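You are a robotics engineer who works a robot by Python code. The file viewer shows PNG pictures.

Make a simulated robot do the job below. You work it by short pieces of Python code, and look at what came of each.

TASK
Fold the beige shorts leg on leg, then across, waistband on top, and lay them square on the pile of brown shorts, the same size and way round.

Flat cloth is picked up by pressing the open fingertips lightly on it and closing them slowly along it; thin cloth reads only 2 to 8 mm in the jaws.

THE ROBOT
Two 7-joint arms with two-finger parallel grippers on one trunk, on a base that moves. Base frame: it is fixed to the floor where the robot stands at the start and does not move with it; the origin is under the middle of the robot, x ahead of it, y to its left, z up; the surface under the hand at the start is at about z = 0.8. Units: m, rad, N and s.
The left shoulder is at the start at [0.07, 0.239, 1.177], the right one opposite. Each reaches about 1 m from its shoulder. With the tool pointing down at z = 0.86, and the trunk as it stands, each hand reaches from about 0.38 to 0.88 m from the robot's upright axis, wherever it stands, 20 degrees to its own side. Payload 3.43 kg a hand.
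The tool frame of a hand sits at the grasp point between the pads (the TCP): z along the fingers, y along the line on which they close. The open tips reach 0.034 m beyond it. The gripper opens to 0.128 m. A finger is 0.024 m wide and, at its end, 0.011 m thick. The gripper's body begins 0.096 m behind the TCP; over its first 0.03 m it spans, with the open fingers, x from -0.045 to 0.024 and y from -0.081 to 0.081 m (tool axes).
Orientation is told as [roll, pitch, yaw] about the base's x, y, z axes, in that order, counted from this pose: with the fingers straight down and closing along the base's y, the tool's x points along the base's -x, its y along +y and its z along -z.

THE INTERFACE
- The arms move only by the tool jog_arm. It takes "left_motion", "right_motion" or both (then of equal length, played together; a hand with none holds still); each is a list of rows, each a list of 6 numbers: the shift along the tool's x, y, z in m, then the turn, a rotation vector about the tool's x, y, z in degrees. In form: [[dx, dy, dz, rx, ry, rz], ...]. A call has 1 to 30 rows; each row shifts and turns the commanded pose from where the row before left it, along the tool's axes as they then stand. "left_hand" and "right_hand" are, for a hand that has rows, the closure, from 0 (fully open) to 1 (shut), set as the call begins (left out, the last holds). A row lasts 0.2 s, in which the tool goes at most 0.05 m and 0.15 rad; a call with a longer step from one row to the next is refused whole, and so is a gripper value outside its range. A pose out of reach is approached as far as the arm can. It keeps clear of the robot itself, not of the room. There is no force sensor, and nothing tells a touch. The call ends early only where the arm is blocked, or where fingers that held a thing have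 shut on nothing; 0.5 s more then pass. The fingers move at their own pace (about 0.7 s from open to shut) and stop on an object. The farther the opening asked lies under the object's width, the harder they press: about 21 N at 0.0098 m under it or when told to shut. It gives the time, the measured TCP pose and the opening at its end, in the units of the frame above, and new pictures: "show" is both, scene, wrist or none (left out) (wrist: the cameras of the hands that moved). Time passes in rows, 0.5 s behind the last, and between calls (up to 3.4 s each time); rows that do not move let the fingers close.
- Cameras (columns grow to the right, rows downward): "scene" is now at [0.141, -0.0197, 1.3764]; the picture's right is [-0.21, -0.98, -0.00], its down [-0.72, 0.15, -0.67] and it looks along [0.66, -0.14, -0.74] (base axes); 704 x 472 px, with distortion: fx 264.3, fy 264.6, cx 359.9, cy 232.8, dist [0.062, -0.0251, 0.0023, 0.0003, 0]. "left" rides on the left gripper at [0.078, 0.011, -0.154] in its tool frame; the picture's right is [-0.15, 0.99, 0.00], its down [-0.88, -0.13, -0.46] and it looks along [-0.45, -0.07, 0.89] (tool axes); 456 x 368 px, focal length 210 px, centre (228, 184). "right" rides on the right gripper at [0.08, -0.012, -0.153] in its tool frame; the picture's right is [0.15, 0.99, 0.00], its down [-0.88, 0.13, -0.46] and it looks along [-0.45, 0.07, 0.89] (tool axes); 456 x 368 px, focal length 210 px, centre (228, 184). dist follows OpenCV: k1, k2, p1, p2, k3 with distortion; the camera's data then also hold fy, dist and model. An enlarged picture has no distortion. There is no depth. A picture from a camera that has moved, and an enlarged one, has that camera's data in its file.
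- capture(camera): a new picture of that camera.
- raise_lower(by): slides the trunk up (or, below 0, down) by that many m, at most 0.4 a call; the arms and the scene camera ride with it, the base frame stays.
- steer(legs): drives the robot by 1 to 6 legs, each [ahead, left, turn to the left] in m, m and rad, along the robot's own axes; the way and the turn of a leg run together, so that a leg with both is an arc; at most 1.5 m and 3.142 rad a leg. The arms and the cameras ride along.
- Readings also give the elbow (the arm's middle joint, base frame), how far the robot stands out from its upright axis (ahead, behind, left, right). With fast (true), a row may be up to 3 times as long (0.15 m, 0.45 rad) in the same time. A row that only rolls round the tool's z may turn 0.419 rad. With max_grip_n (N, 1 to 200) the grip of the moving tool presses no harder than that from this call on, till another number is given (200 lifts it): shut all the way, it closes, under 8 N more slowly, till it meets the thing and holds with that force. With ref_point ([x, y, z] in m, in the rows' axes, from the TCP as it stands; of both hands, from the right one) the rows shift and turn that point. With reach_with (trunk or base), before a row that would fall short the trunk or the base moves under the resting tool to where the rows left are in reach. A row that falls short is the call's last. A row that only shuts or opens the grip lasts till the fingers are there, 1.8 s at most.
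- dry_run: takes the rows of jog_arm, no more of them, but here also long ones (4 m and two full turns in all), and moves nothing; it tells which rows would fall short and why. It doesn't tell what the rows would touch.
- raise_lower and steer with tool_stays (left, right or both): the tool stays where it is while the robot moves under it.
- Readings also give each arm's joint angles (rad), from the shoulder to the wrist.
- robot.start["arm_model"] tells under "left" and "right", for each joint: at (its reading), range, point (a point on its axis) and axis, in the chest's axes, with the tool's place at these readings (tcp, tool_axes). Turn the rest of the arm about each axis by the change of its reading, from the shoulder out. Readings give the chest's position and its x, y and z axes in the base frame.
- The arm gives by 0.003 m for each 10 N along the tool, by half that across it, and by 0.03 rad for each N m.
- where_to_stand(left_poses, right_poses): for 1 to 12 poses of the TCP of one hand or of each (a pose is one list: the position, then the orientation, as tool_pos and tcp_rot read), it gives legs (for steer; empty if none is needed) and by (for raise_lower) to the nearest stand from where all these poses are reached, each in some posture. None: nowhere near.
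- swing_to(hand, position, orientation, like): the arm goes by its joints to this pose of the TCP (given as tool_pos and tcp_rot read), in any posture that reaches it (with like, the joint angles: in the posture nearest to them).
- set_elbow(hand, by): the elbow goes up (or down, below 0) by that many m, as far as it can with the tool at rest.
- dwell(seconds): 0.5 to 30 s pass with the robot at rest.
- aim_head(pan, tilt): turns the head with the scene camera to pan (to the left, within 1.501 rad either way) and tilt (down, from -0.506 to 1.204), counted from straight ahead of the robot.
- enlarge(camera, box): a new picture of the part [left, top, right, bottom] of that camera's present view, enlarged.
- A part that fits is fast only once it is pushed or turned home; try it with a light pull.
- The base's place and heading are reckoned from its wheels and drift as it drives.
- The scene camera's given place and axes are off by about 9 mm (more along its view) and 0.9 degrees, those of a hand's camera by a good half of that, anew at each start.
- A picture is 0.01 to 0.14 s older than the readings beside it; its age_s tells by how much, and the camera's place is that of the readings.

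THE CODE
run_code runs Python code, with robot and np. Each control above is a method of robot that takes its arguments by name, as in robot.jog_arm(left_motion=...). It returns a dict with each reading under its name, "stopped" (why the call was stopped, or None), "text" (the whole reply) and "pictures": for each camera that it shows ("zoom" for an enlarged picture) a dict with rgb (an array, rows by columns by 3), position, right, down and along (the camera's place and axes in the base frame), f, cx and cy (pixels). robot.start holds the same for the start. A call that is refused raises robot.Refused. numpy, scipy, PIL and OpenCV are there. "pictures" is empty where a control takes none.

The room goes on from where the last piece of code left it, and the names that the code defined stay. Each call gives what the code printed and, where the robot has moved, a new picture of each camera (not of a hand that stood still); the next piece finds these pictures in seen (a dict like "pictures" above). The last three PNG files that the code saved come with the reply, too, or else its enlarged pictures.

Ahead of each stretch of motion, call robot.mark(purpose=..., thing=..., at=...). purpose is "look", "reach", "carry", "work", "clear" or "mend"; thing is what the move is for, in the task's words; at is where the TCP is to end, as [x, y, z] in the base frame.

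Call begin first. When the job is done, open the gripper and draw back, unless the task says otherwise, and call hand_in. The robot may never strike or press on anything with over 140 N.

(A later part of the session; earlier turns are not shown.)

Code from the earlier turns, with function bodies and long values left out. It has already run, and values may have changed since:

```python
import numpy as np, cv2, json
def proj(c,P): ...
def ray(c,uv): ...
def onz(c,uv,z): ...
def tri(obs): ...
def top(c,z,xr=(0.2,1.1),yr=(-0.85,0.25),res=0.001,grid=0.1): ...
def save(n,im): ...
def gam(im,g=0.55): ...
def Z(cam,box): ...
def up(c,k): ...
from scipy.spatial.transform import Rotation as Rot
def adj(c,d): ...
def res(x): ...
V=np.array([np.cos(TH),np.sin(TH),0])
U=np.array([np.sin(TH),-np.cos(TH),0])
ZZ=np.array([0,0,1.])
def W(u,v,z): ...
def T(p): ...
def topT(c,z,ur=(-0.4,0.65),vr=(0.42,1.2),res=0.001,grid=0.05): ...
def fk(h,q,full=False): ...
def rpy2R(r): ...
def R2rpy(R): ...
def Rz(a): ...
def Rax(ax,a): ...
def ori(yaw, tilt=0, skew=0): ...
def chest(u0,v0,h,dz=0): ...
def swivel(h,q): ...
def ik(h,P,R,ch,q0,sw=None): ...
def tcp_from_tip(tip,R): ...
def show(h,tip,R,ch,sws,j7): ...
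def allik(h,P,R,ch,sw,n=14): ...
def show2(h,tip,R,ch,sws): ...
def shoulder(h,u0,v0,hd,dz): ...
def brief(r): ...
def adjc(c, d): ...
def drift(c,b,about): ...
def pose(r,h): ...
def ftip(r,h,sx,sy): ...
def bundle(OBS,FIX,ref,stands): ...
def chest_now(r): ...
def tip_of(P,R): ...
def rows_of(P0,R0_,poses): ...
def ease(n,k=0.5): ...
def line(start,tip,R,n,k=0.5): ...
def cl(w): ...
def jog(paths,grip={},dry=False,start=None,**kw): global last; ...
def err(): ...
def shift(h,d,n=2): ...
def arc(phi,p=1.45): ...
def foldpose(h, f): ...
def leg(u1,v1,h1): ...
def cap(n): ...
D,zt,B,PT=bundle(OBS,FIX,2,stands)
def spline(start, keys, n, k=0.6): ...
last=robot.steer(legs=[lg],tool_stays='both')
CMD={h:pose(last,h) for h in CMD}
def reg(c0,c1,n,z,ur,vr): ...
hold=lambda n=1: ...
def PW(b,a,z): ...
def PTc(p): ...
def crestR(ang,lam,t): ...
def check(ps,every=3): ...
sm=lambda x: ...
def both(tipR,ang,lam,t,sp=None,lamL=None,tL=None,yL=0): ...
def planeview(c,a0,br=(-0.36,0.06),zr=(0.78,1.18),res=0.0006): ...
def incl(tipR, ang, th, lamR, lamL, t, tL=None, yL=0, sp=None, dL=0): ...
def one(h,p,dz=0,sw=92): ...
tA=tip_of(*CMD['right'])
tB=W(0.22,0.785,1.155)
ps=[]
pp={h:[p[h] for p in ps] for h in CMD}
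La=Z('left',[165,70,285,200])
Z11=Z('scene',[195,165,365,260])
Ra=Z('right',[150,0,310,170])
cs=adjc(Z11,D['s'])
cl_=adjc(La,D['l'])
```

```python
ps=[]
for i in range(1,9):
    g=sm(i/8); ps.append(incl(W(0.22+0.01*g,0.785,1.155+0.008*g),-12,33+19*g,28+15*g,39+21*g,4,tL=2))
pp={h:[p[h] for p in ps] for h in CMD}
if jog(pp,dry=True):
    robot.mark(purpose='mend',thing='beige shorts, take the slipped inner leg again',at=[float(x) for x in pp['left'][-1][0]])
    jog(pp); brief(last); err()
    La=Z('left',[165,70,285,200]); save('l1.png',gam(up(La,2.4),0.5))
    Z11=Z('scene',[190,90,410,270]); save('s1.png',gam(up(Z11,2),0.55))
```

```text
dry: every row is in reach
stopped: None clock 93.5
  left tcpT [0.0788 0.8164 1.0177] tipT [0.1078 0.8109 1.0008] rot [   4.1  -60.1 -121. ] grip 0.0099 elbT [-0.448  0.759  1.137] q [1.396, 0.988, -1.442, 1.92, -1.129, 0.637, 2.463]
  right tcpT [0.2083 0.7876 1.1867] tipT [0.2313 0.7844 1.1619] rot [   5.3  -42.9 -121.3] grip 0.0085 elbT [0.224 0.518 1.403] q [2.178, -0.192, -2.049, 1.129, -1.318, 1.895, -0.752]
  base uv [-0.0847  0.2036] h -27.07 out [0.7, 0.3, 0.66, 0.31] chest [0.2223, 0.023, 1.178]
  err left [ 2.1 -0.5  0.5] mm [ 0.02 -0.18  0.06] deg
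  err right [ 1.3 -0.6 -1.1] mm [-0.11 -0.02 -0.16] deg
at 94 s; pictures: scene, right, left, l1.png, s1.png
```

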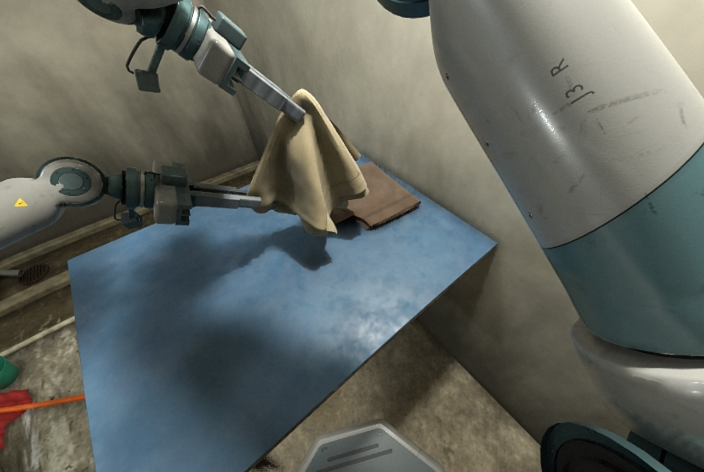

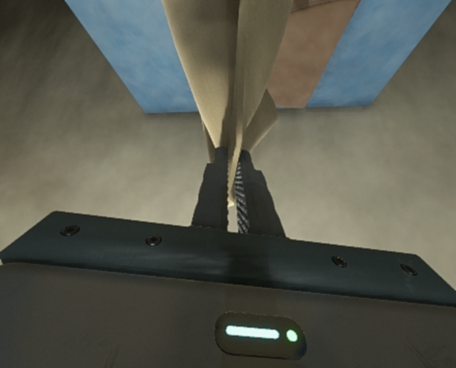

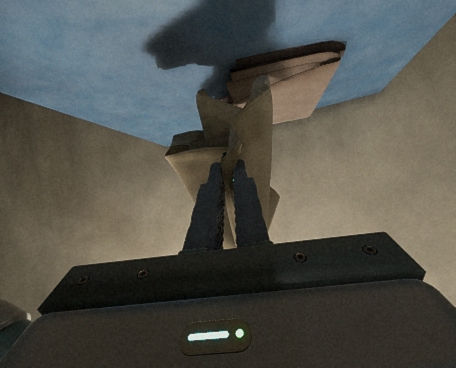

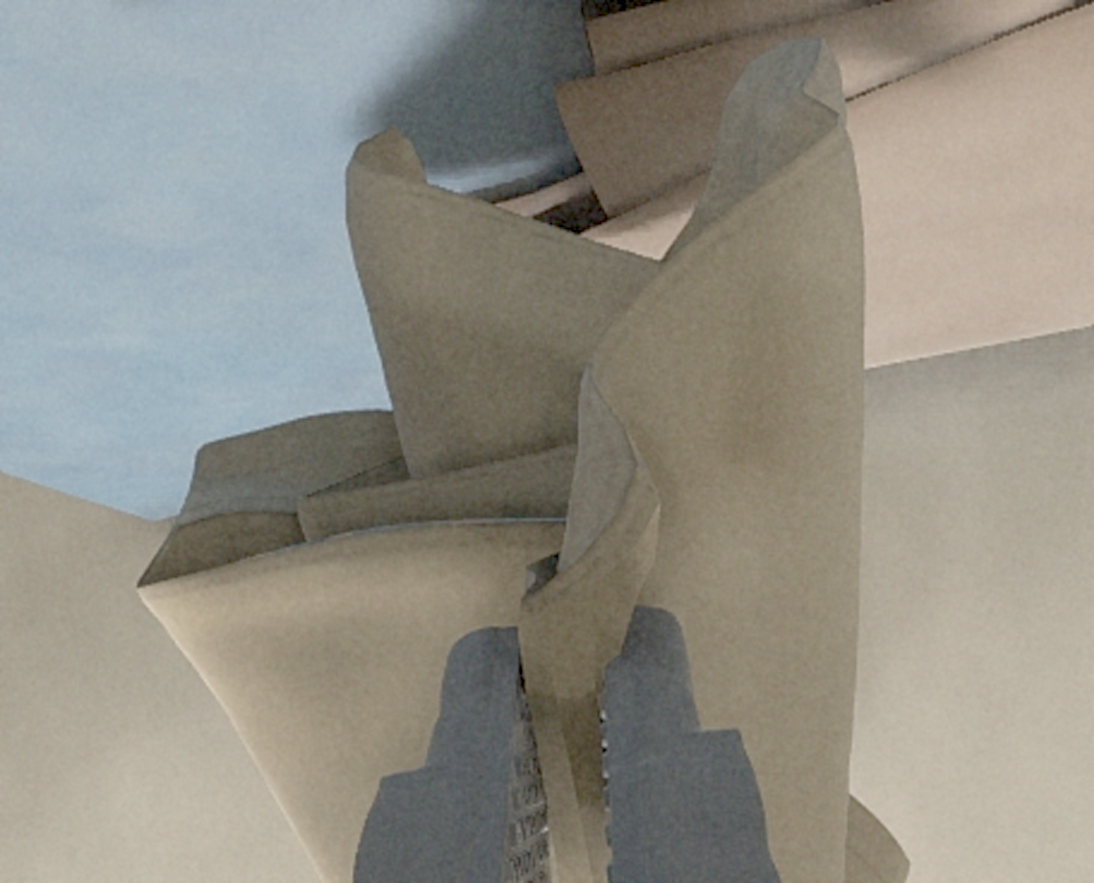

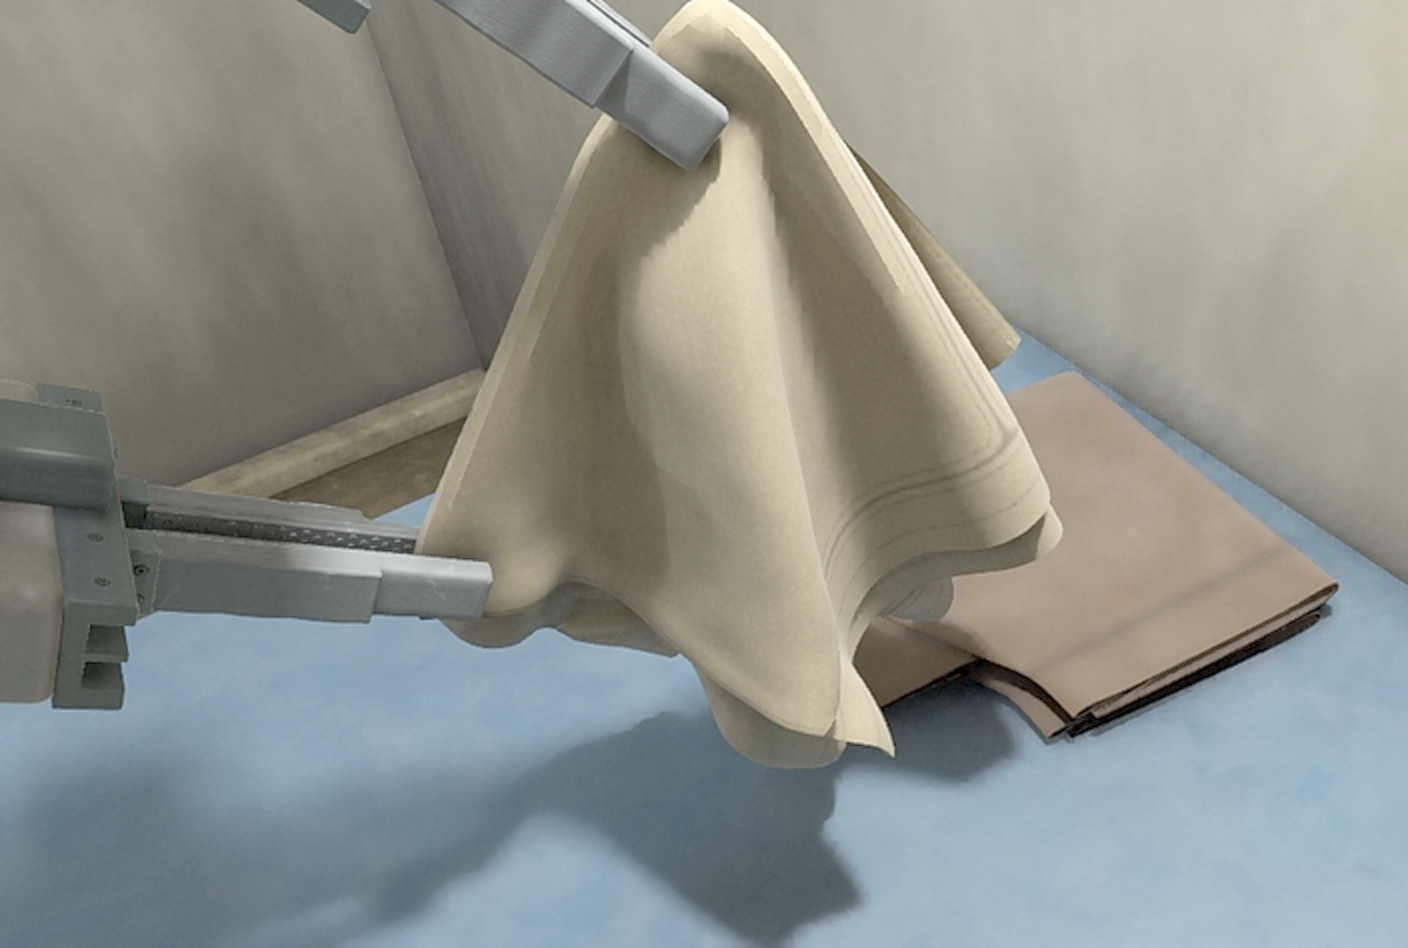

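```python
robot.mark(purpose='mend',thing='beige shorts, take the slipped inner leg again',at=[float(x) for x in CMD['left'][0]+ZZ*0.2])
last=robot.raise_lower(by=0.2); brief(last)
CMD={h:pose(last,h) for h in CMD}
bd=Rz(-12)@U; tl=tip_of(*CMD['left']); tz=CMD['left'][1][:,2]
keys=[(tl-tz*0.055,crestR(-12,64,2)),(tl-bd*0.075-ZZ*0.03,crestR(-12,95,1)),(tl-bd*0.07-ZZ*0.085,crestR(-12,128,0))]
pl=[CMD['left']]+spline(CMD['left'],keys,15)
q=np.array(last['left_joint angles'])
for p in pl[::3]:
    q,e,el,sw=ik('left',*p,chest_now(last),q,95); print(np.round(q,2),round(e,4),np.round(el,2))
print(np.abs(np.array(rows_of(*CMD['left'],pl))).max(0))
if jog({'left':pl},dry=True):
    robot.mark(purpose='mend',thing='beige shorts, take the slipped inner leg again',at=[float(x) for x in pl[-1][0]])
    jog({'left':pl},{'left':0.06}); brief(last); err()
    La=Z('left',[130,30,330,230]); save('l1.png',gam(up(La,2.4),0.5))
    Z11=Z('scene',[190,90,410,270]); save('s1.png',gam(up(Z11,2),0.55))
```

```text
stopped: None clock 97.5
  left tcpT [0.0782 0.8172 1.217 ] tipT [0.1072 0.8117 1.2001] rot [   4.   -60.1 -121. ] grip 0.0099 elbT [-0.449  0.759  1.338] q [1.4, 0.99, -1.452, 1.922, -1.124, 0.632, 2.457]
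  right tcpT [0.2083 0.7883 1.3859] tipT [0.2313 0.7851 1.3611] rot [   5.3  -42.8 -121.3] grip 0.0085 elbT [0.223 0.516 1.604] q [2.182, -0.192, -2.054, 1.134, -1.312, 1.89, -0.75]
  base uv [-0.0847  0.2035] h -27.07 out [0.7, 0.3, 0.66, 0.31] chest [0.2235, 0.0227, 1.3784]
[ 1.35  0.98 -1.39  1.91 -1.15  0.66  2.47] 0.0 [-0.45  0.76  1.32]
[ 1.35  1.07 -1.36  1.92 -0.99  0.69  2.33] 0.0 [-0.48  0.74  1.33]
[ 1.06  1.13 -1.2   1.86 -0.56  0.63  1.8 ] 0.0 [-0.51  0.72  1.28]
[ 0.74  1.03 -1.07  1.67 -0.03  0.8   1.14] 0.0 [-0.5   0.7   1.21]
[ 0.66  0.86 -1.14  1.43  0.27  1.11  0.81] 0.0 [-0.45  0.69  1.15]
[ 0.66  0.73 -1.21  1.25  0.41  1.35  0.7 ] 0.0 [-0.4   0.69  1.12]
[0.0205 0.0002 0.017  0.0774 6.8732 0.216 ]
dry: every row is in reach
stopped: None clock 102.8
  left tcpT [0.0119 0.8314 1.0935] tipT [0.0382 0.8257 1.1143] rot [179.9 -52.2  62.4] grip 0.0601 elbT [-0.388  0.628  1.056] q [0.419, 0.604, -0.682, 1.262, -0.007, 1.285, 0.99]
  right tcpT [0.2087 0.7878 1.3872] tipT [0.2317 0.7846 1.3624] rot [   5.3  -42.9 -121.3] grip 0.0084 elbT [0.223 0.516 1.605] q [2.182, -0.194, -2.056, 1.131, -1.312, 1.892, -0.752]
  base uv [-0.0847  0.2035] h -27.07 out [0.7, 0.3, 0.55, 0.31] chest [0.2228, 0.0226, 1.3785]
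  err left [-0.5 -0.5 -0.8] mm [ 0.1   0.18 -0.18] deg
  err right [ 0.4 -0.5  1.3] mm [-0.03 -0.11 -0.  ] deg
at 103 s; pictures: scene, right, left, l1.png, s1.png
```

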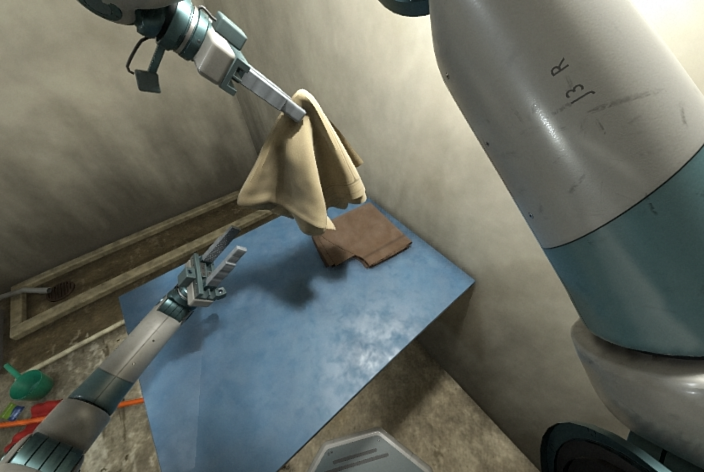

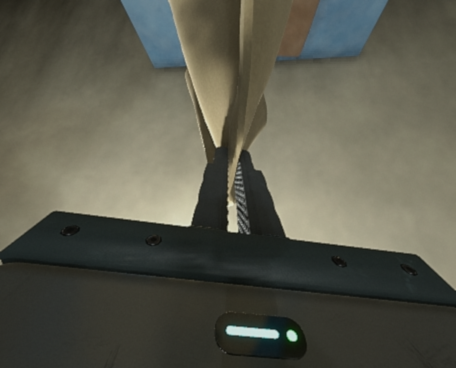

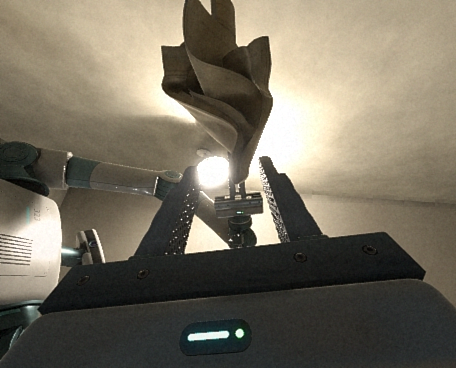

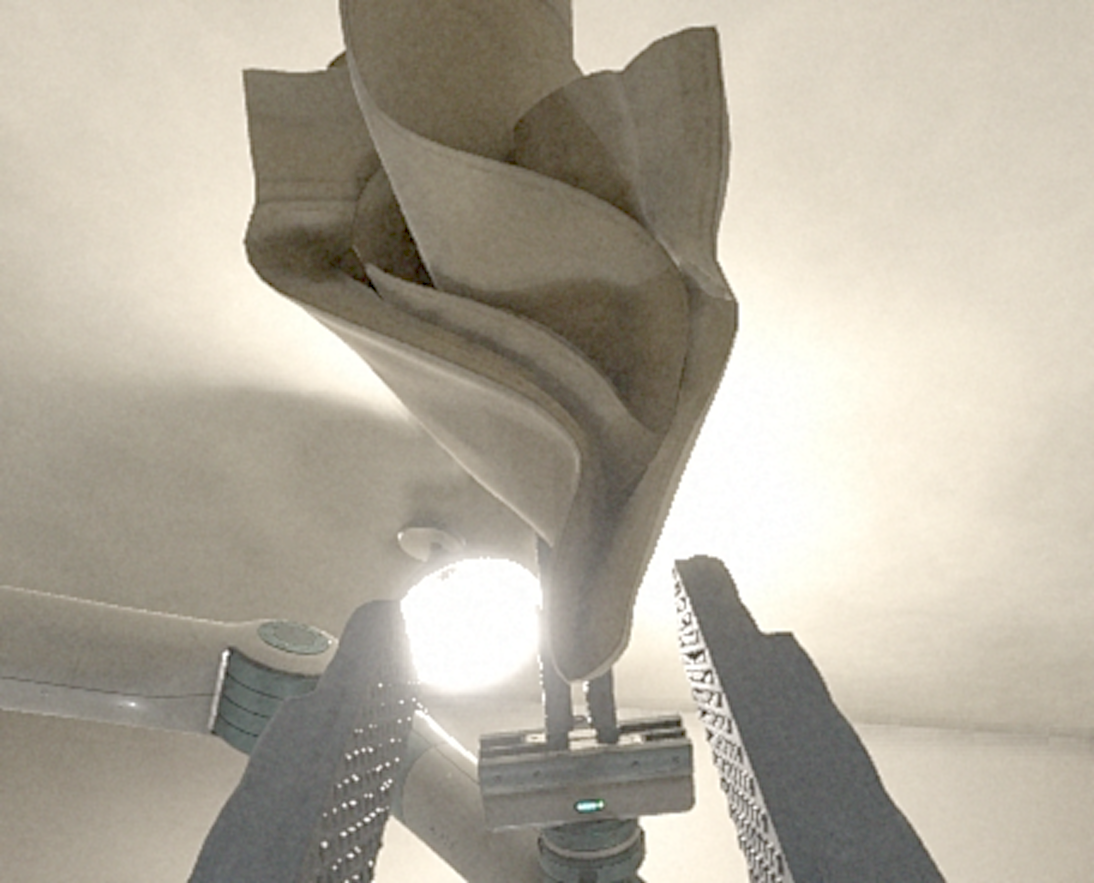

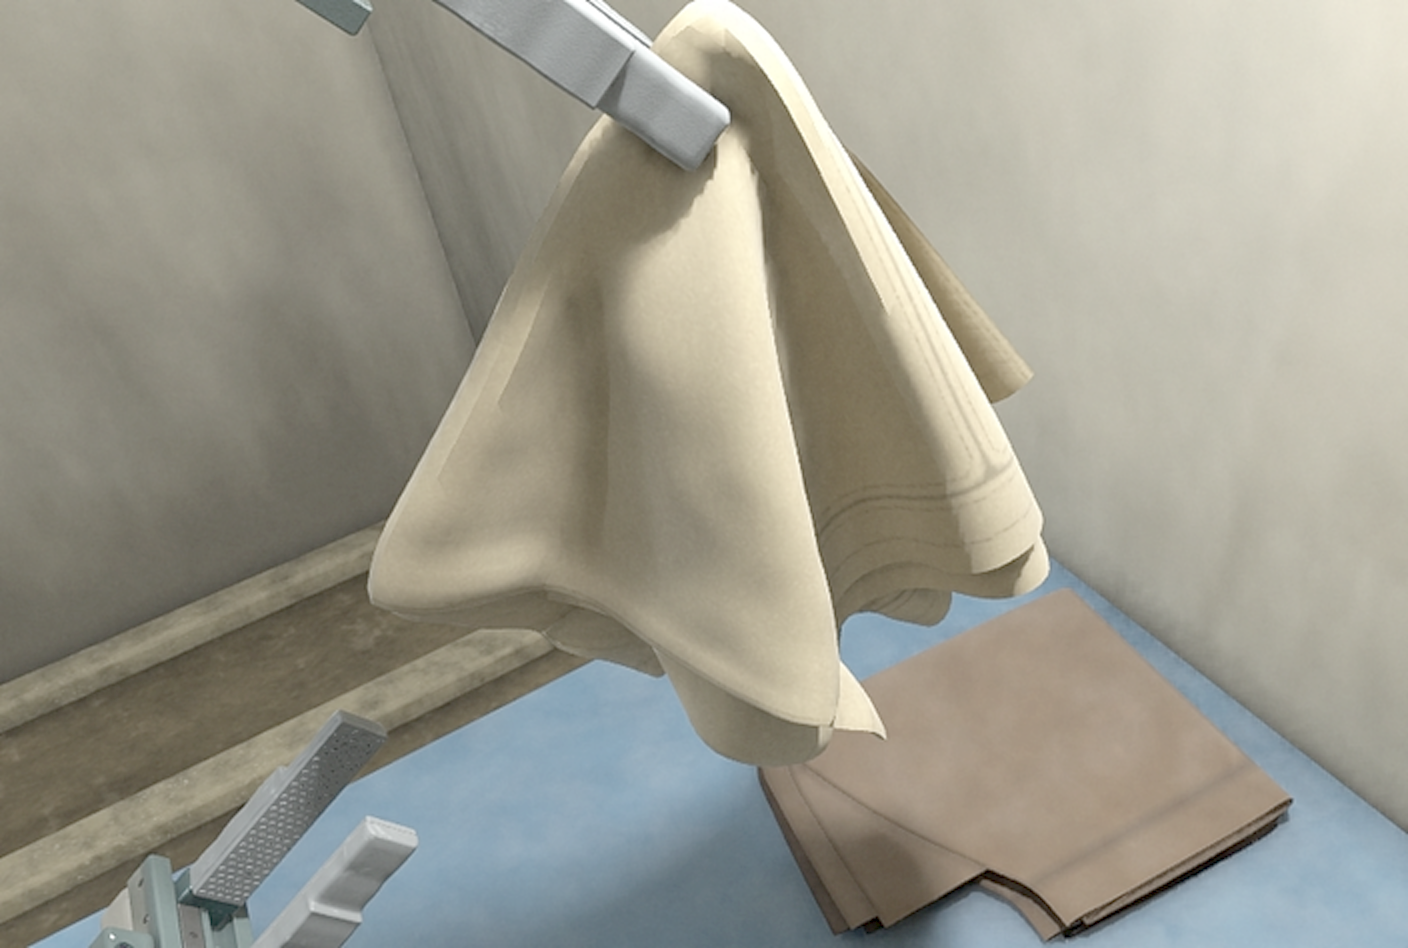

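```python
Lb=Z('left',[195,70,285,190]); Zs=Z('scene',[228,185,318,245])
save('l1.png',gam(up(Lb,2.6),0.6)); 
cs=adjc(Z11,D['s']); cl_=adjc(La,D['l'])
tR=tip_of(*pose(last,'right'))
for n,a,b in [('Aapex',(372,597),(575,680)),('Awaist',(886,739),(245,70)),('Aband',(833,722),(247,245)),('Ahem',(662,676),(718,28)),('Akink',(548,584),(580,470))]:
    p,e=tri([(cs,np.array(a)/2),(cl_,np.array(b)/2.4)]); print(n,T(p),e,'r',np.linalg.norm(p-tR).round(3))
im=gam(up(Zs,2),0.55).copy(); c2=adjc(Zs,D['s'])
for uv,col in (((655,432),(255,0,0)),((686,295),(0,255,0)),((520,332),(0,0,255))):
    d=ray(cl_,np.array(uv)/2.4)
    for s in np.arange(0.22,0.34,0.01):
        p=cl_['position']+s*d; x,y=proj(c2,p)*2; cv2.circle(im,(int(x),int(y)),3,col,-1); cv2.putText(im,'%d'%round(s*100),(int(x)+5,int(y)),0,0.45,col,1)
        if col==(255,0,0): print(round(s,2),T(p),np.linalg.norm(p-tR).round(3))
save('s1.png',im)
```

```text
Aapex [0.066  0.8226 1.2057] [np.float64(0.0007), np.float64(0.0007)] r 0.231
Awaist [0.2285 0.7066 1.1026] [np.float64(0.0008), np.float64(0.0008)] r 0.271
Aband [0.1978 0.6979 1.1432] [np.float64(0.0008), np.float64(0.0008)] r 0.238
Ahem [0.1808 0.8532 1.0654] [np.float64(0.0054), np.float64(0.0054)] r 0.309
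Akink [0.1324 0.8186 1.1781] [np.float64(0.0015), np.float64(0.0015)] r 0.212
0.22 [0.0808 0.8484 1.0976] 0.311
0.23 [0.0872 0.8479 1.1053] 0.302
0.24 [0.0935 0.8474 1.113 ] 0.292
0.25 [0.0999 0.8469 1.1208] 0.282
0.26 [0.1062 0.8465 1.1285] 0.273
0.27 [0.1126 0.846  1.1362] 0.263
0.28 [0.1189 0.8455 1.1439] 0.253
0.29 [0.1253 0.845  1.1516] 0.244
0.3 [0.1317 0.8445 1.1593] 0.234
0.31 [0.138  0.8441 1.167 ] 0.225
0.32 [0.1444 0.8436 1.1747] 0.215
0.33 [0.1507 0.8431 1.1824] 0.206
0.34 [0.1571 0.8426 1.1901] 0.197
at 103 s; pictures: l1.png, s1.png
```

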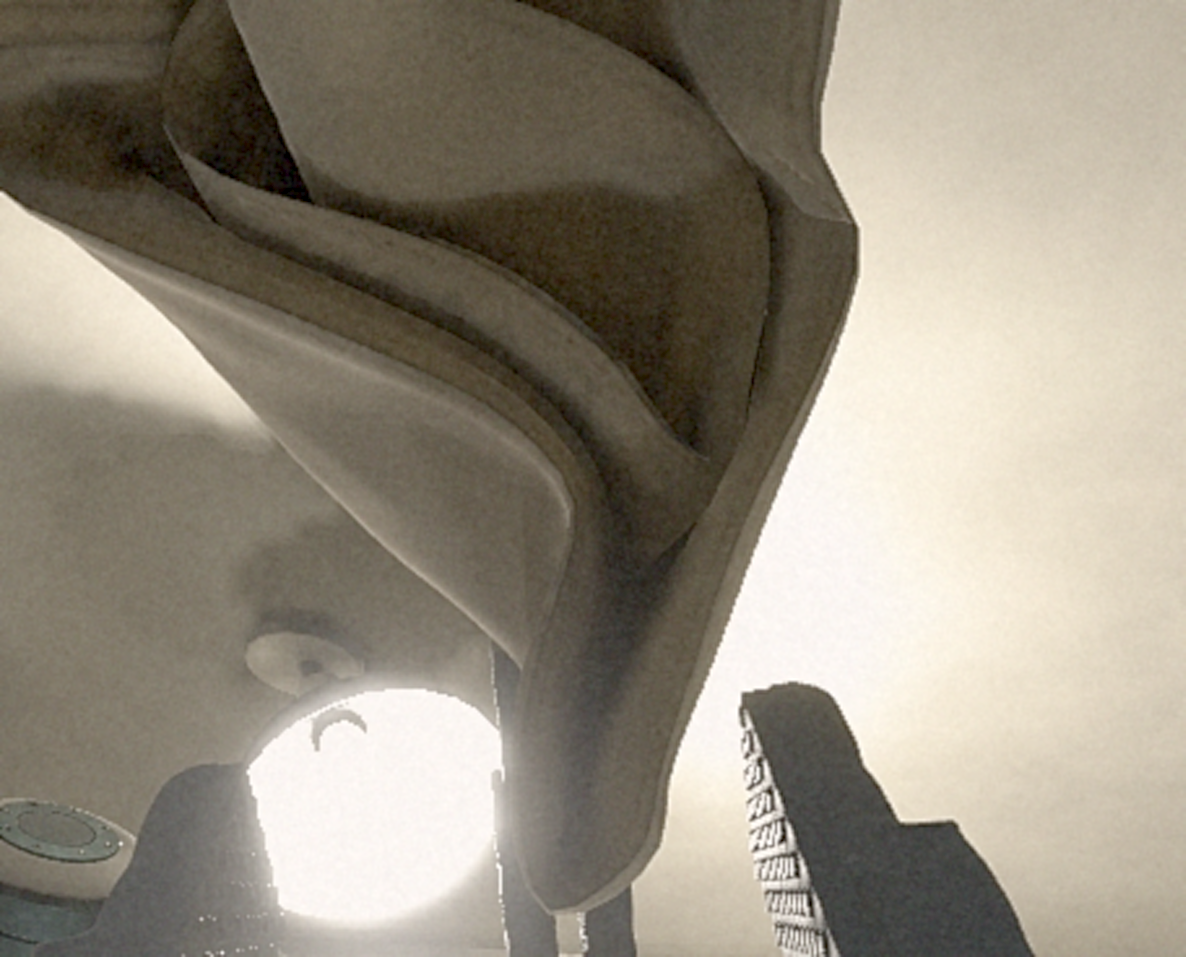

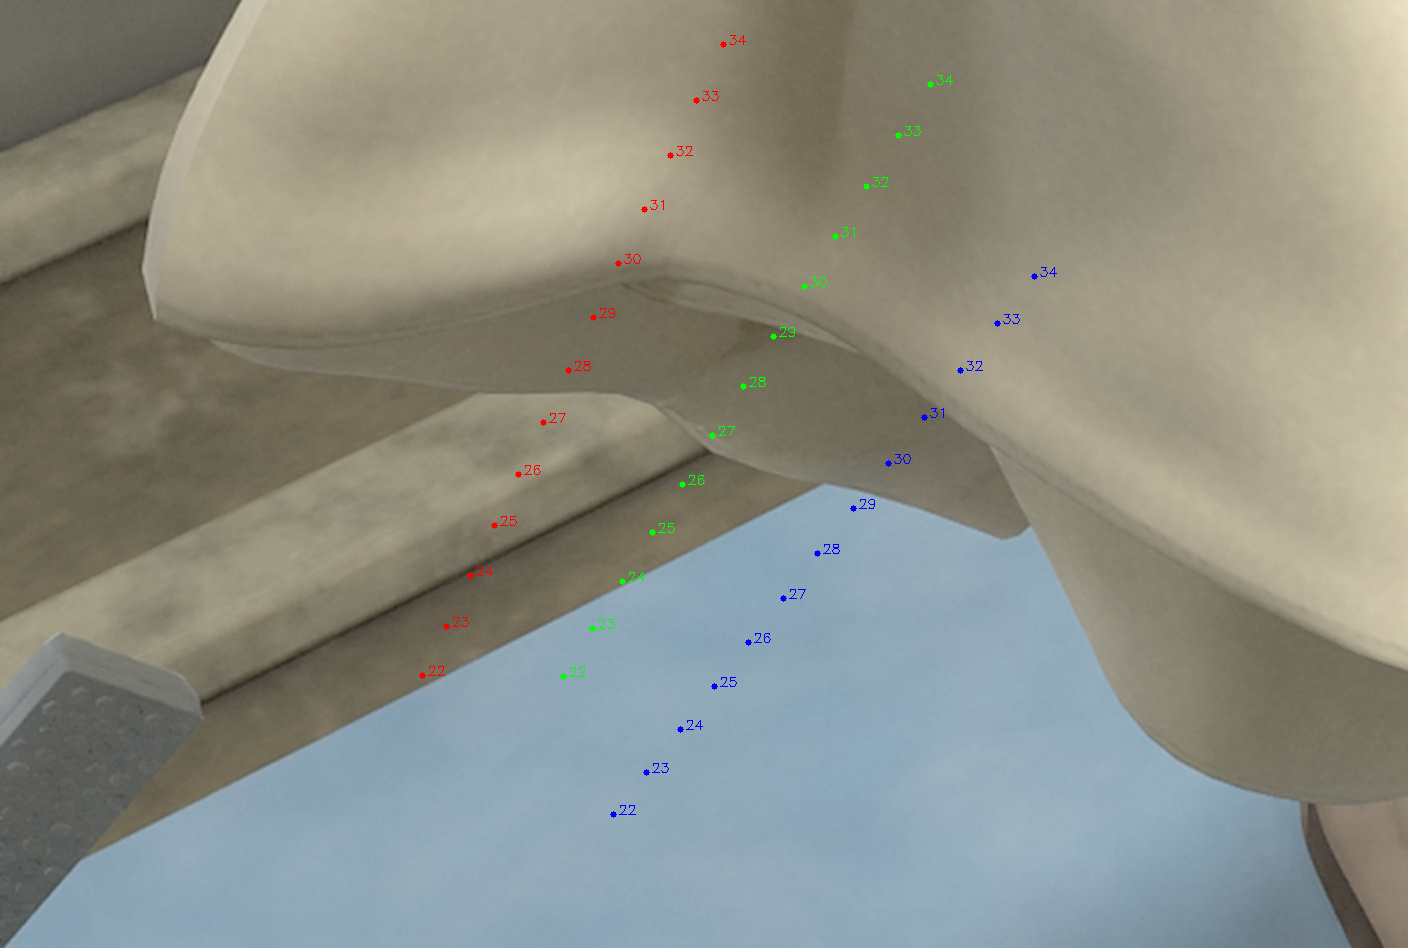

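```python
unit=lambda x:x/np.linalg.norm(x)
def lp(uv,s): return cl_['position']+s*ray(cl_,np.array(uv)/2.4)
M=lp((615,312),0.30); Bap=lp((655,432),0.297); Aap=W(0.066,0.8226,1.2057); C=tR+W(0.008,0.004,0.012)
print('M',T(M),'Bap',T(Bap),'legedge',T(lp((686,295),0.293)),'Adent',T(lp((735,305),0.265)))
ax=unit(C-M); print('axis',T(ax),np.degrees(np.arcsin(ax[2])),np.linalg.norm(C-M))
hor=unit(ax*[1,1,0]); el_=np.radians(58); zt_=hor*np.cos(el_)+ZZ*np.sin(el_)
out=unit((Aap-M)-((Aap-M)@zt_)*zt_); near=np.cross(zt_,out); near*=-np.sign(near@V)
n_=unit(out*np.cos(np.radians(42))+near*np.sin(np.radians(42)))   # toward the outer finger
yt_=n_; xt_=np.cross(yt_,zt_); RI=np.stack([xt_,yt_,zt_],1)
print('x',T(xt_),'y',T(yt_),'rot',np.degrees(Rot.from_matrix(CMD['left'][1].T@RI).as_rotvec()))
def from_inner(p,R,w): return p+R[:,1]*(w/2+0.0055)   # tip centre, given the inner (-y) finger's tip centre
keys=[(from_inner(M-ax*0.10,RI,0.128),RI),(from_inner(M-ax*0.03,RI,0.128),RI)]
pl=spline(CMD['left'],keys,24,0.3)
q=np.array(last['left_joint angles'])
for p in pl[::4]+[pl[-1]]:
    q,e,el,sw=ik('left',*p,chest_now(last),q,115); print(np.round(q,2),round(e,4),np.round(el,2),'tip',np.round(T(tip_of(*p)),3),'wrist',np.round(T(p[0]-0.236*p[1][:,2]),3),'cam',np.round(T(p[0]+p[1]@[0.1,0.01,-0.17]),3))
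print(np.abs(np.array(rows_of(*CMD['left'],pl))).max(0))
jog({'left':pl},dry=True)
im=gam(up(La,2.4),0.5).copy()
for d in (-0.03,0,0.05):
    for side,col in ((0,(255,0,0)),(0.139,(0,0,255))):
        c0=M+ax*d+n_*side
        pts=[proj(cl_,c0+xt_*a+yt_*b)*2.4 for a,b in ((-.012,-.0055),(.012,-.0055),(.012,.0055),(-.012,.0055))]
        cv2.polylines(im,[np.array(pts).astype(np.int32)],True,col,2 if d==0 else 1)
save('l1.png',im)
```

```text
M [0.1565 0.8311 1.135 ] Bap [0.1297 0.8447 1.157 ] legedge [0.1554 0.8521 1.1278] Adent [0.1332 0.8655 1.1105]
axis [ 0.3239 -0.1655  0.9315] 68.67369292247444 0.2569900132722318
x [-0.5227  0.6981  0.4893] y [-0.71   -0.6742  0.2034] rot [-23.2205 -18.3274 143.6764]
[ 0.46  0.62 -0.8   1.23  0.1   1.3   0.82] 0.0 [-0.39  0.64  1.06] tip [0.039 0.826 1.109] wrist [-0.168  0.866  0.94 ] cam [-0.053  0.862  0.904]
[ 0.45  0.57 -0.84  1.15  0.18  1.37  0.32] 0.0 [-0.37  0.63  1.05] tip [0.04  0.825 1.086] wrist [-0.157  0.85   0.903] cam [-0.045  0.889  0.885]
[ 0.48  0.49 -0.91  1.01  0.27  1.51 -0.26] 0.0 [-0.34  0.63  1.04] tip [0.045 0.821 1.068] wrist [-0.133  0.838  0.866] cam [-0.044  0.917  0.882]
[ 0.54  0.39 -0.99  0.81  0.34  1.71 -0.84] 0.0 [-0.29  0.64  1.04] tip [0.054 0.815 1.059] wrist [-0.1    0.839  0.839] cam [-0.054  0.933  0.898]
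[ 0.63  0.27 -1.06  0.55  0.35  1.93 -1.36] 0.0 [-0.22  0.65  1.05] tip [0.065 0.807 1.056] wrist [-0.07   0.853  0.827] cam [-0.071  0.929  0.92 ]
[ 0.68  0.21 -1.04  0.45  0.29  2.01 -1.73] 0.0009 [-0.19  0.65  1.06] tip [0.079 0.799 1.063] wrist [-0.049  0.864  0.834] cam [-0.077  0.911  0.941]
[ 0.66  0.36 -1.09  0.88  0.35  1.73 -1.82] 0.0 [-0.25  0.67  1.06] tip [0.097 0.789 1.121] wrist [-0.03   0.854  0.892] cam [-0.058  0.901  0.999]
[0.0052 0.0043 0.022  1.305  1.03   8.0746]
dry: left hand would fall short: row 20 (row 20: joint 6 at its end (1 is at the shoulder); short by 0.002 m and 0.052 rad; another posture of the arm reaches the last pose; with reach_with the robot looks for a place from which the rows are in reach)
at 103 s; pictures: scene, l1.png
```

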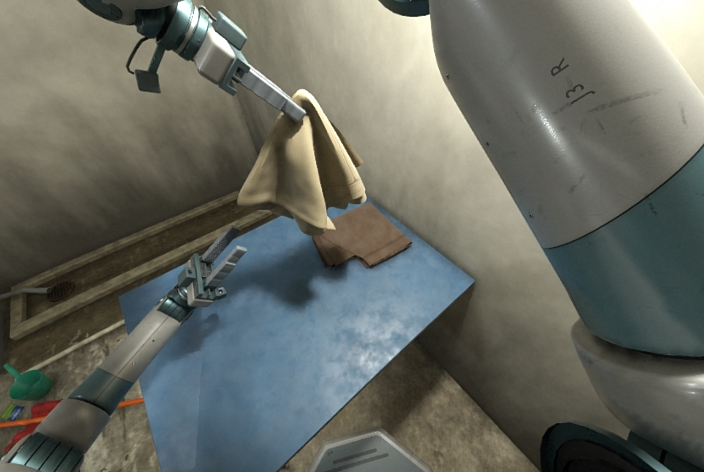

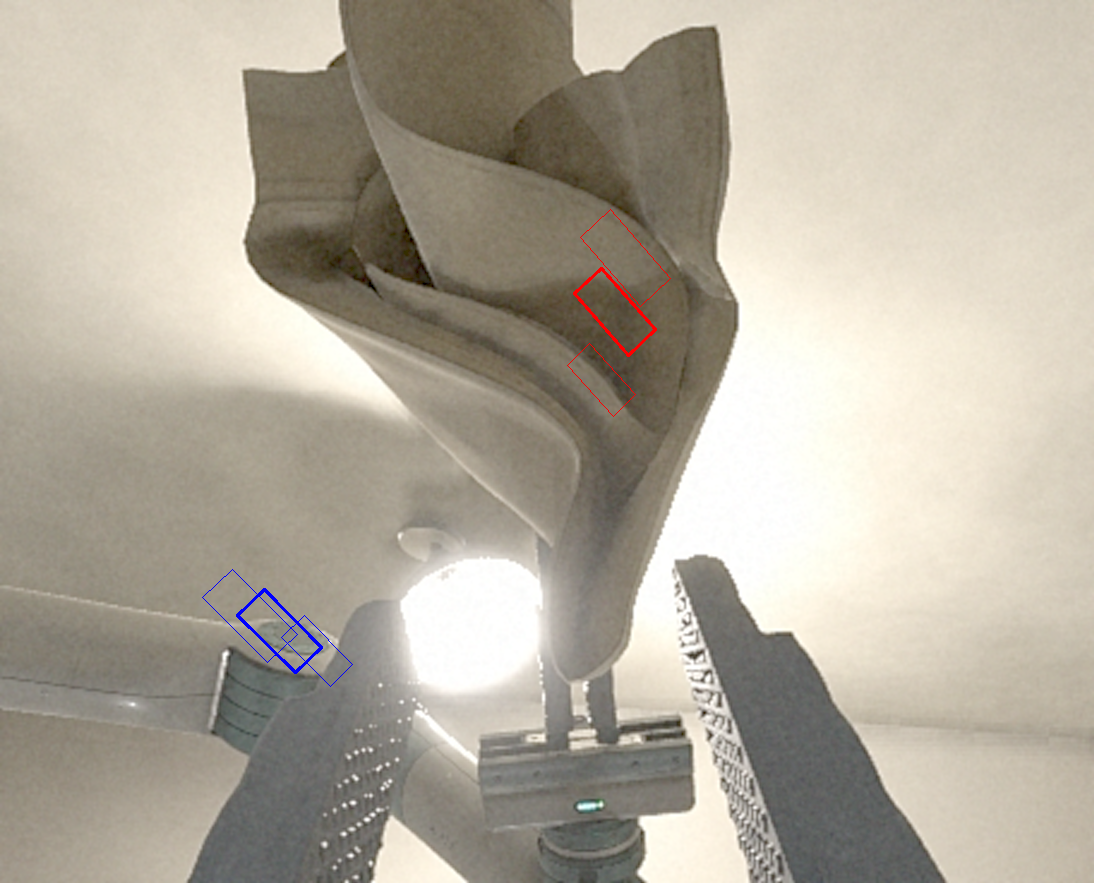

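```python
hor=Rz(-22)@U; el_=np.radians(54); zt_=hor*np.cos(el_)+ZZ*np.sin(el_)
out=unit((Aap-M)-((Aap-M)@zt_)*zt_); near=np.cross(zt_,out); near*=-np.sign(near@V)
n_=unit(out*np.cos(np.radians(40))+near*np.sin(np.radians(40))); yt_=n_; xt_=np.cross(yt_,zt_); RI=np.stack([xt_,yt_,zt_],1)
axi=unit(ax+zt_)
rv=Rot.from_matrix(CMD['left'][1].T@RI).as_rotvec(); Rmid=CMD['left'][1]@Rot.from_rotvec(rv*0.85).as_matrix()
keys=[(from_inner(M-zt_*0.07,RI,0.128),Rmid),(from_inner(M-axi*0.028,RI,0.128),RI)]
pl=spline(CMD['left'],keys,24,0.3)
q=np.array(last['left_joint angles'])
for p in pl[::4]+[pl[-1]]:
    q,e,el,sw=ik('left',*p,chest_now(last),q,120); print(np.round(q,2),round(e,4),'inner',np.round(T(tip_of(*p)-p[1][:,1]*0.0695),3),'outer',np.round(T(tip_of(*p)+p[1][:,1]*0.0695),3),'wrist',np.round(T(p[0]-0.236*p[1][:,2]),3))
print(np.abs(np.array(rows_of(*CMD['left'],pl))).max(0))
if jog({'left':pl},dry=True) and min((p[0]-0.236*p[1][:,2])[2] for p in pl)>0.865:
    robot.mark(purpose='mend',thing='beige shorts, take the slipped inner leg again',at=[float(x) for x in pl[-1][0]])
    jog({'left':pl},{'left':0.128}); brief(last); err()
    Lc=Z('left',[60,40,280,230]); save('l1.png',gam(up(Lc,2.4),0.55))
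    Zs2=Z('scene',[200,160,360,270]); save('s1.png',gam(up(Zs2,1.7),0.55))
```

```text
[ 0.42  0.6  -0.7   1.25  0.02  1.29  0.89] 0.0 inner [0.028 0.757 1.109] outer [0.049 0.894 1.117] wrist [-0.168  0.867  0.945]
[ 0.41  0.58 -0.72  1.24  0.08  1.3   0.44] 0.0 inner [0.051 0.757 1.084] outer [0.031 0.887 1.128] wrist [-0.16   0.851  0.928]
[ 0.42  0.54 -0.77  1.19  0.16  1.35 -0.11] 0.0 inner [0.08  0.768 1.063] outer [0.013 0.864 1.139] wrist [-0.141  0.839  0.908]
[ 0.46  0.49 -0.84  1.11  0.22  1.45 -0.68] 0.0 inner [0.107 0.792 1.054] outer [0.005 0.826 1.143] wrist [-0.115  0.836  0.891]
[ 0.52  0.43 -0.9   1.    0.24  1.57 -1.21] 0.0 inner [0.123 0.819 1.061] outer [0.011 0.785 1.135] wrist [-0.089  0.842  0.881]
[ 0.56  0.41 -0.94  0.99  0.24  1.59 -1.55] 0.0 inner [0.135 0.832 1.084] outer [0.03  0.757 1.137] wrist [-0.067  0.847  0.892]
[ 0.58  0.42 -0.96  1.04  0.24  1.56 -1.74] 0.0 inner [0.144 0.837 1.11 ] outer [0.049 0.744 1.15 ] wrist [-0.051  0.85   0.912]
[0.002  0.0032 0.0087 0.9535 0.7427 7.5123]
dry: every row is in reach
stopped: None clock 108.5
  left tcpT [0.0771 0.7973 1.1019] tipT [0.0956 0.7899 1.1294] rot [ 160.7   30.9 -161.7] grip 0.1278 elbT [-0.209  0.556  0.994] q [0.377, 0.087, -0.091, 1.059, -0.508, 1.614, -1.255]
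  right tcpT [0.2088 0.7878 1.3871] tipT [0.2318 0.7846 1.3623] rot [   5.3  -42.9 -121.3] grip 0.0084 elbT [0.222 0.517 1.604] q [2.182, -0.195, -2.056, 1.129, -1.312, 1.892, -0.752]
  base uv [-0.0847  0.2036] h -27.07 out [0.7, 0.3, 0.33, 0.31] chest [0.2222, 0.0218, 1.3785]
  err left [-0.7 -0.2 -0.6] mm [-0.18 -0.04 -0.12] deg
  err right [ 0.5 -0.5  1.2] mm [-0.03 -0.11 -0.  ] deg
at 109 s; pictures: scene, left, l1.png, s1.png
```

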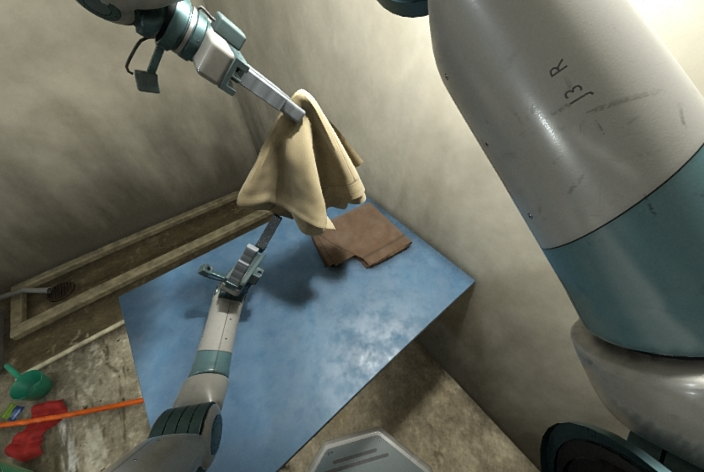

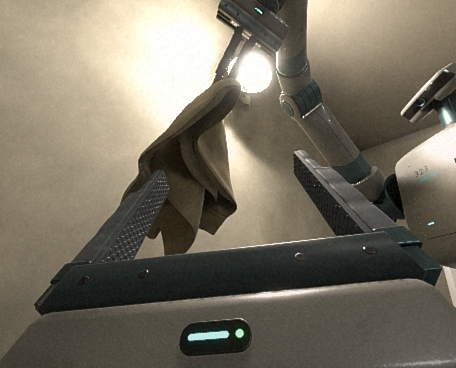

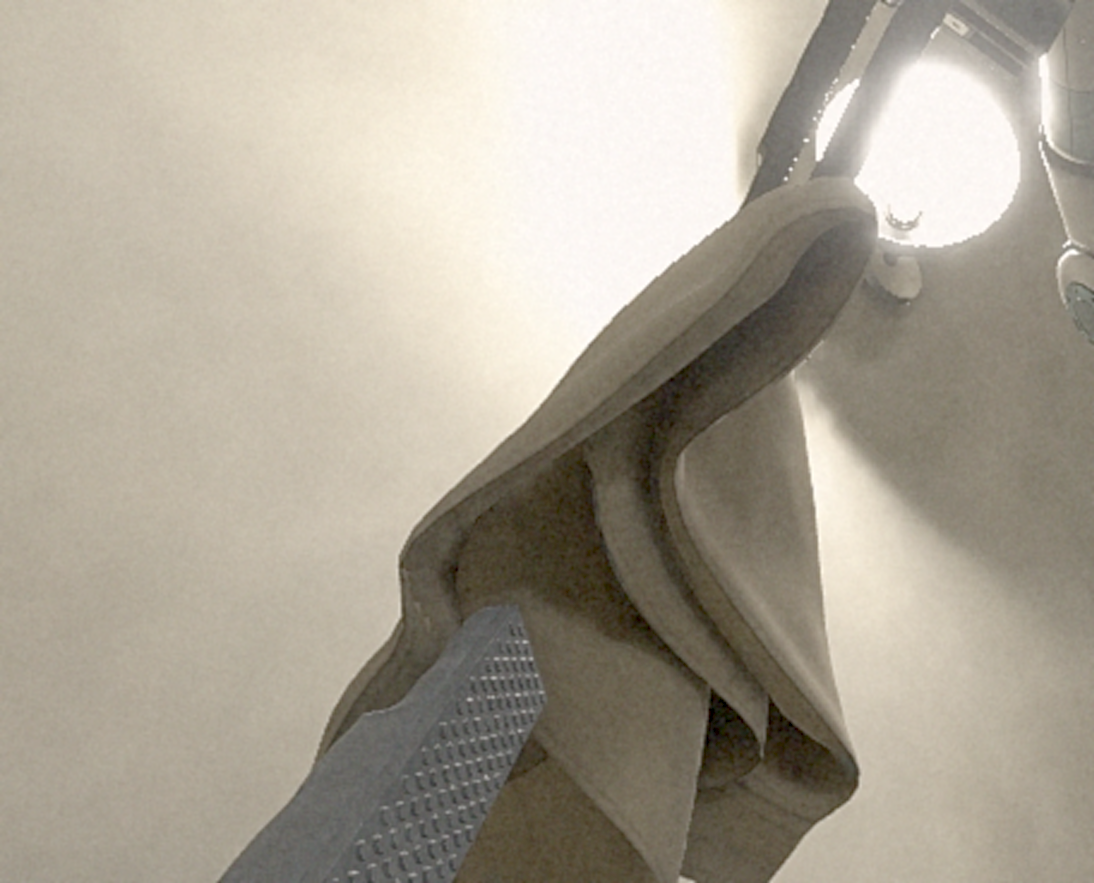

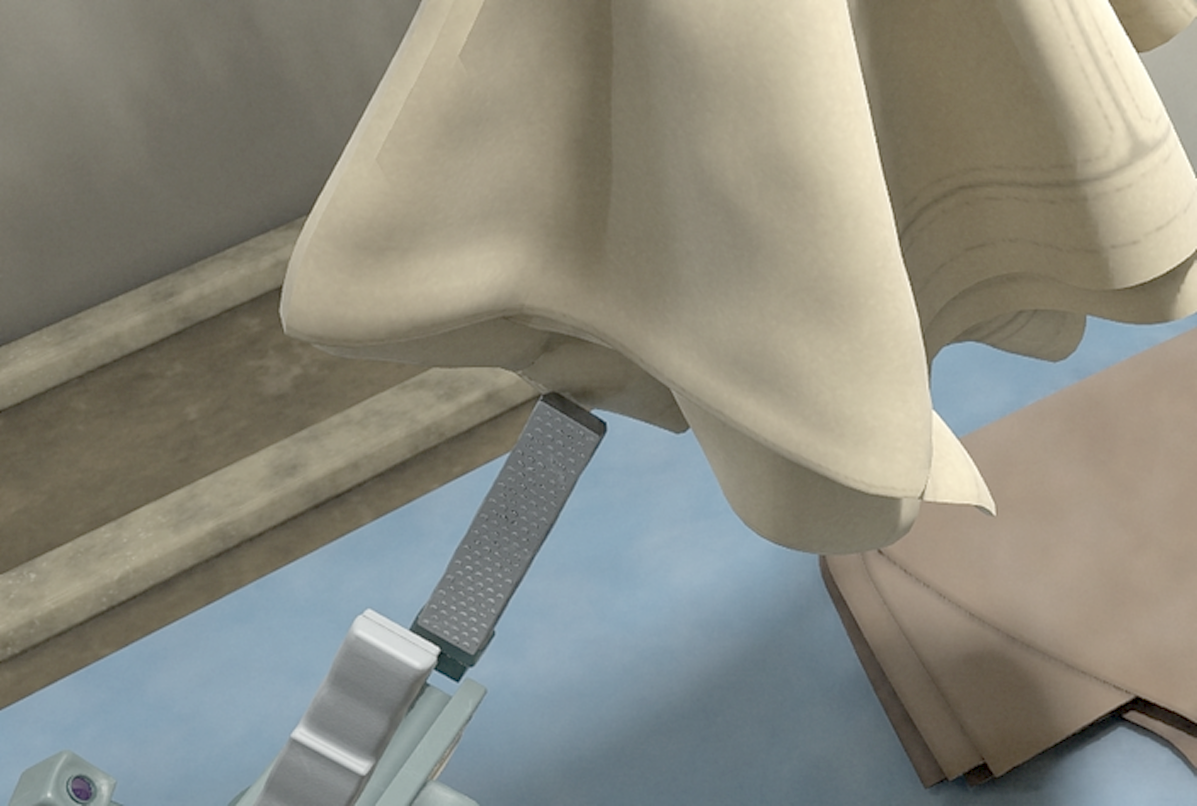

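```python
c3=adjc(Lc,D['l'])
p,e=tri([(cl_,np.array((655,432))/2.4),(c3,np.array((583,452))/2.4)]); print('Bapex',T(p),e,np.linalg.norm(p-tR))
p,e=tri([(cl_,np.array((367,266))/2.4),(c3,np.array((762,755))/2.4)]); print('Bwaistkink',T(p),e,np.linalg.norm(p-tR))
im=gam(up(Lc,2.4),0.5).copy()
for d in (-0.028,0,0.025,0.05):
    c0=M+(axi*d if d<0 else ax*d)
    pts=[proj(c3,c0+xt_*a+yt_*b)*2.4 for a,b in ((-.012,-.0055),(.012,-.0055),(.012,.0055),(-.012,.0055))]
    cv2.polylines(im,[np.array(pts).astype(np.int32)],True,(255,0,0),2 if d==0 else 1)
for uv in ((686,295),(640,215),(560,355),(600,390),(480,310)):
    for s in (0.28,0.29,0.30,0.31,0.32):
        x,y=proj(c3,lp(uv,s))*2.4; cv2.circle(im,(int(x),int(y)),3 if s!=0.30 else 5,(0,255,0) if uv[1]<300 else (0,0,255),-1)
save('l1.png',im)
```

```text
Bapex [0.1279 0.8438 1.1556] [np.float64(0.0011), np.float64(0.0011)] 0.23883522284217534
Bwaistkink [0.1682 0.7534 1.1272] [np.float64(0.0002), np.float64(0.0002)] 0.2455873344682727
at 109 s; pictures: l1.png
```

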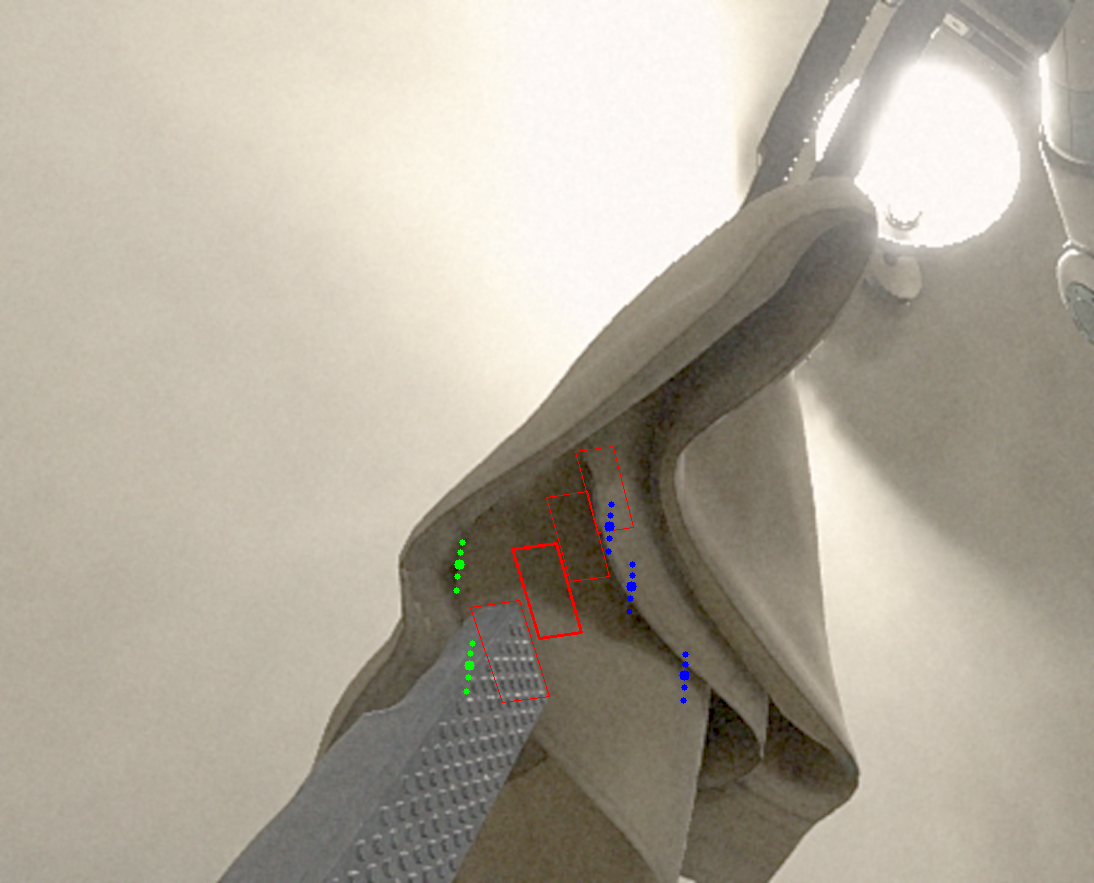

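```python
pin=M+ax*0.06+out*0.004
pl=spline(CMD['left'],[(from_inner(M,RI,0.128),RI),(from_inner(pin,RI,0.128),RI)],9,0.7)
if jog({'left':pl},dry=True):
    robot.mark(purpose='mend',thing='beige shorts, take the slipped inner leg again',at=[float(x) for x in pl[-1][0]])
    jog({'left':pl}); brief(last); err()
    Lc=Z('left',[60,40,300,250]); save('l1.png',gam(up(Lc,2.4),0.5))
    Zs2=Z('scene',[200,120,400,260]); save('s1.png',gam(up(Zs2,1.7),0.55))
```

```text
dry: every row is in reach
stopped: None clock 111.5
  left tcpT [0.1058 0.7817 1.1842] tipT [0.1244 0.7743 1.2117] rot [ 160.6   30.9 -161.7] grip 0.1278 elbT [-0.203  0.542  0.988] q [0.353, 0.063, -0.113, 1.347, -0.534, 1.368, -1.148]
  right tcpT [0.2085 0.7878 1.3871] tipT [0.2315 0.7845 1.3623] rot [   5.3  -42.9 -121.3] grip 0.0084 elbT [0.222 0.517 1.604] q [2.182, -0.197, -2.056, 1.127, -1.312, 1.892, -0.754]
  base uv [-0.0847  0.2036] h -27.07 out [0.7, 0.3, 0.32, 0.31] chest [0.2221, 0.0219, 1.3785]
  err left [-0.3 -0.2 -1. ] mm [-0.24  0.04 -0.06] deg
  err right [ 0.2 -0.6  1.2] mm [-0.03 -0.11 -0.  ] deg
at 111 s; pictures: scene, left, l1.png, s1.png
```

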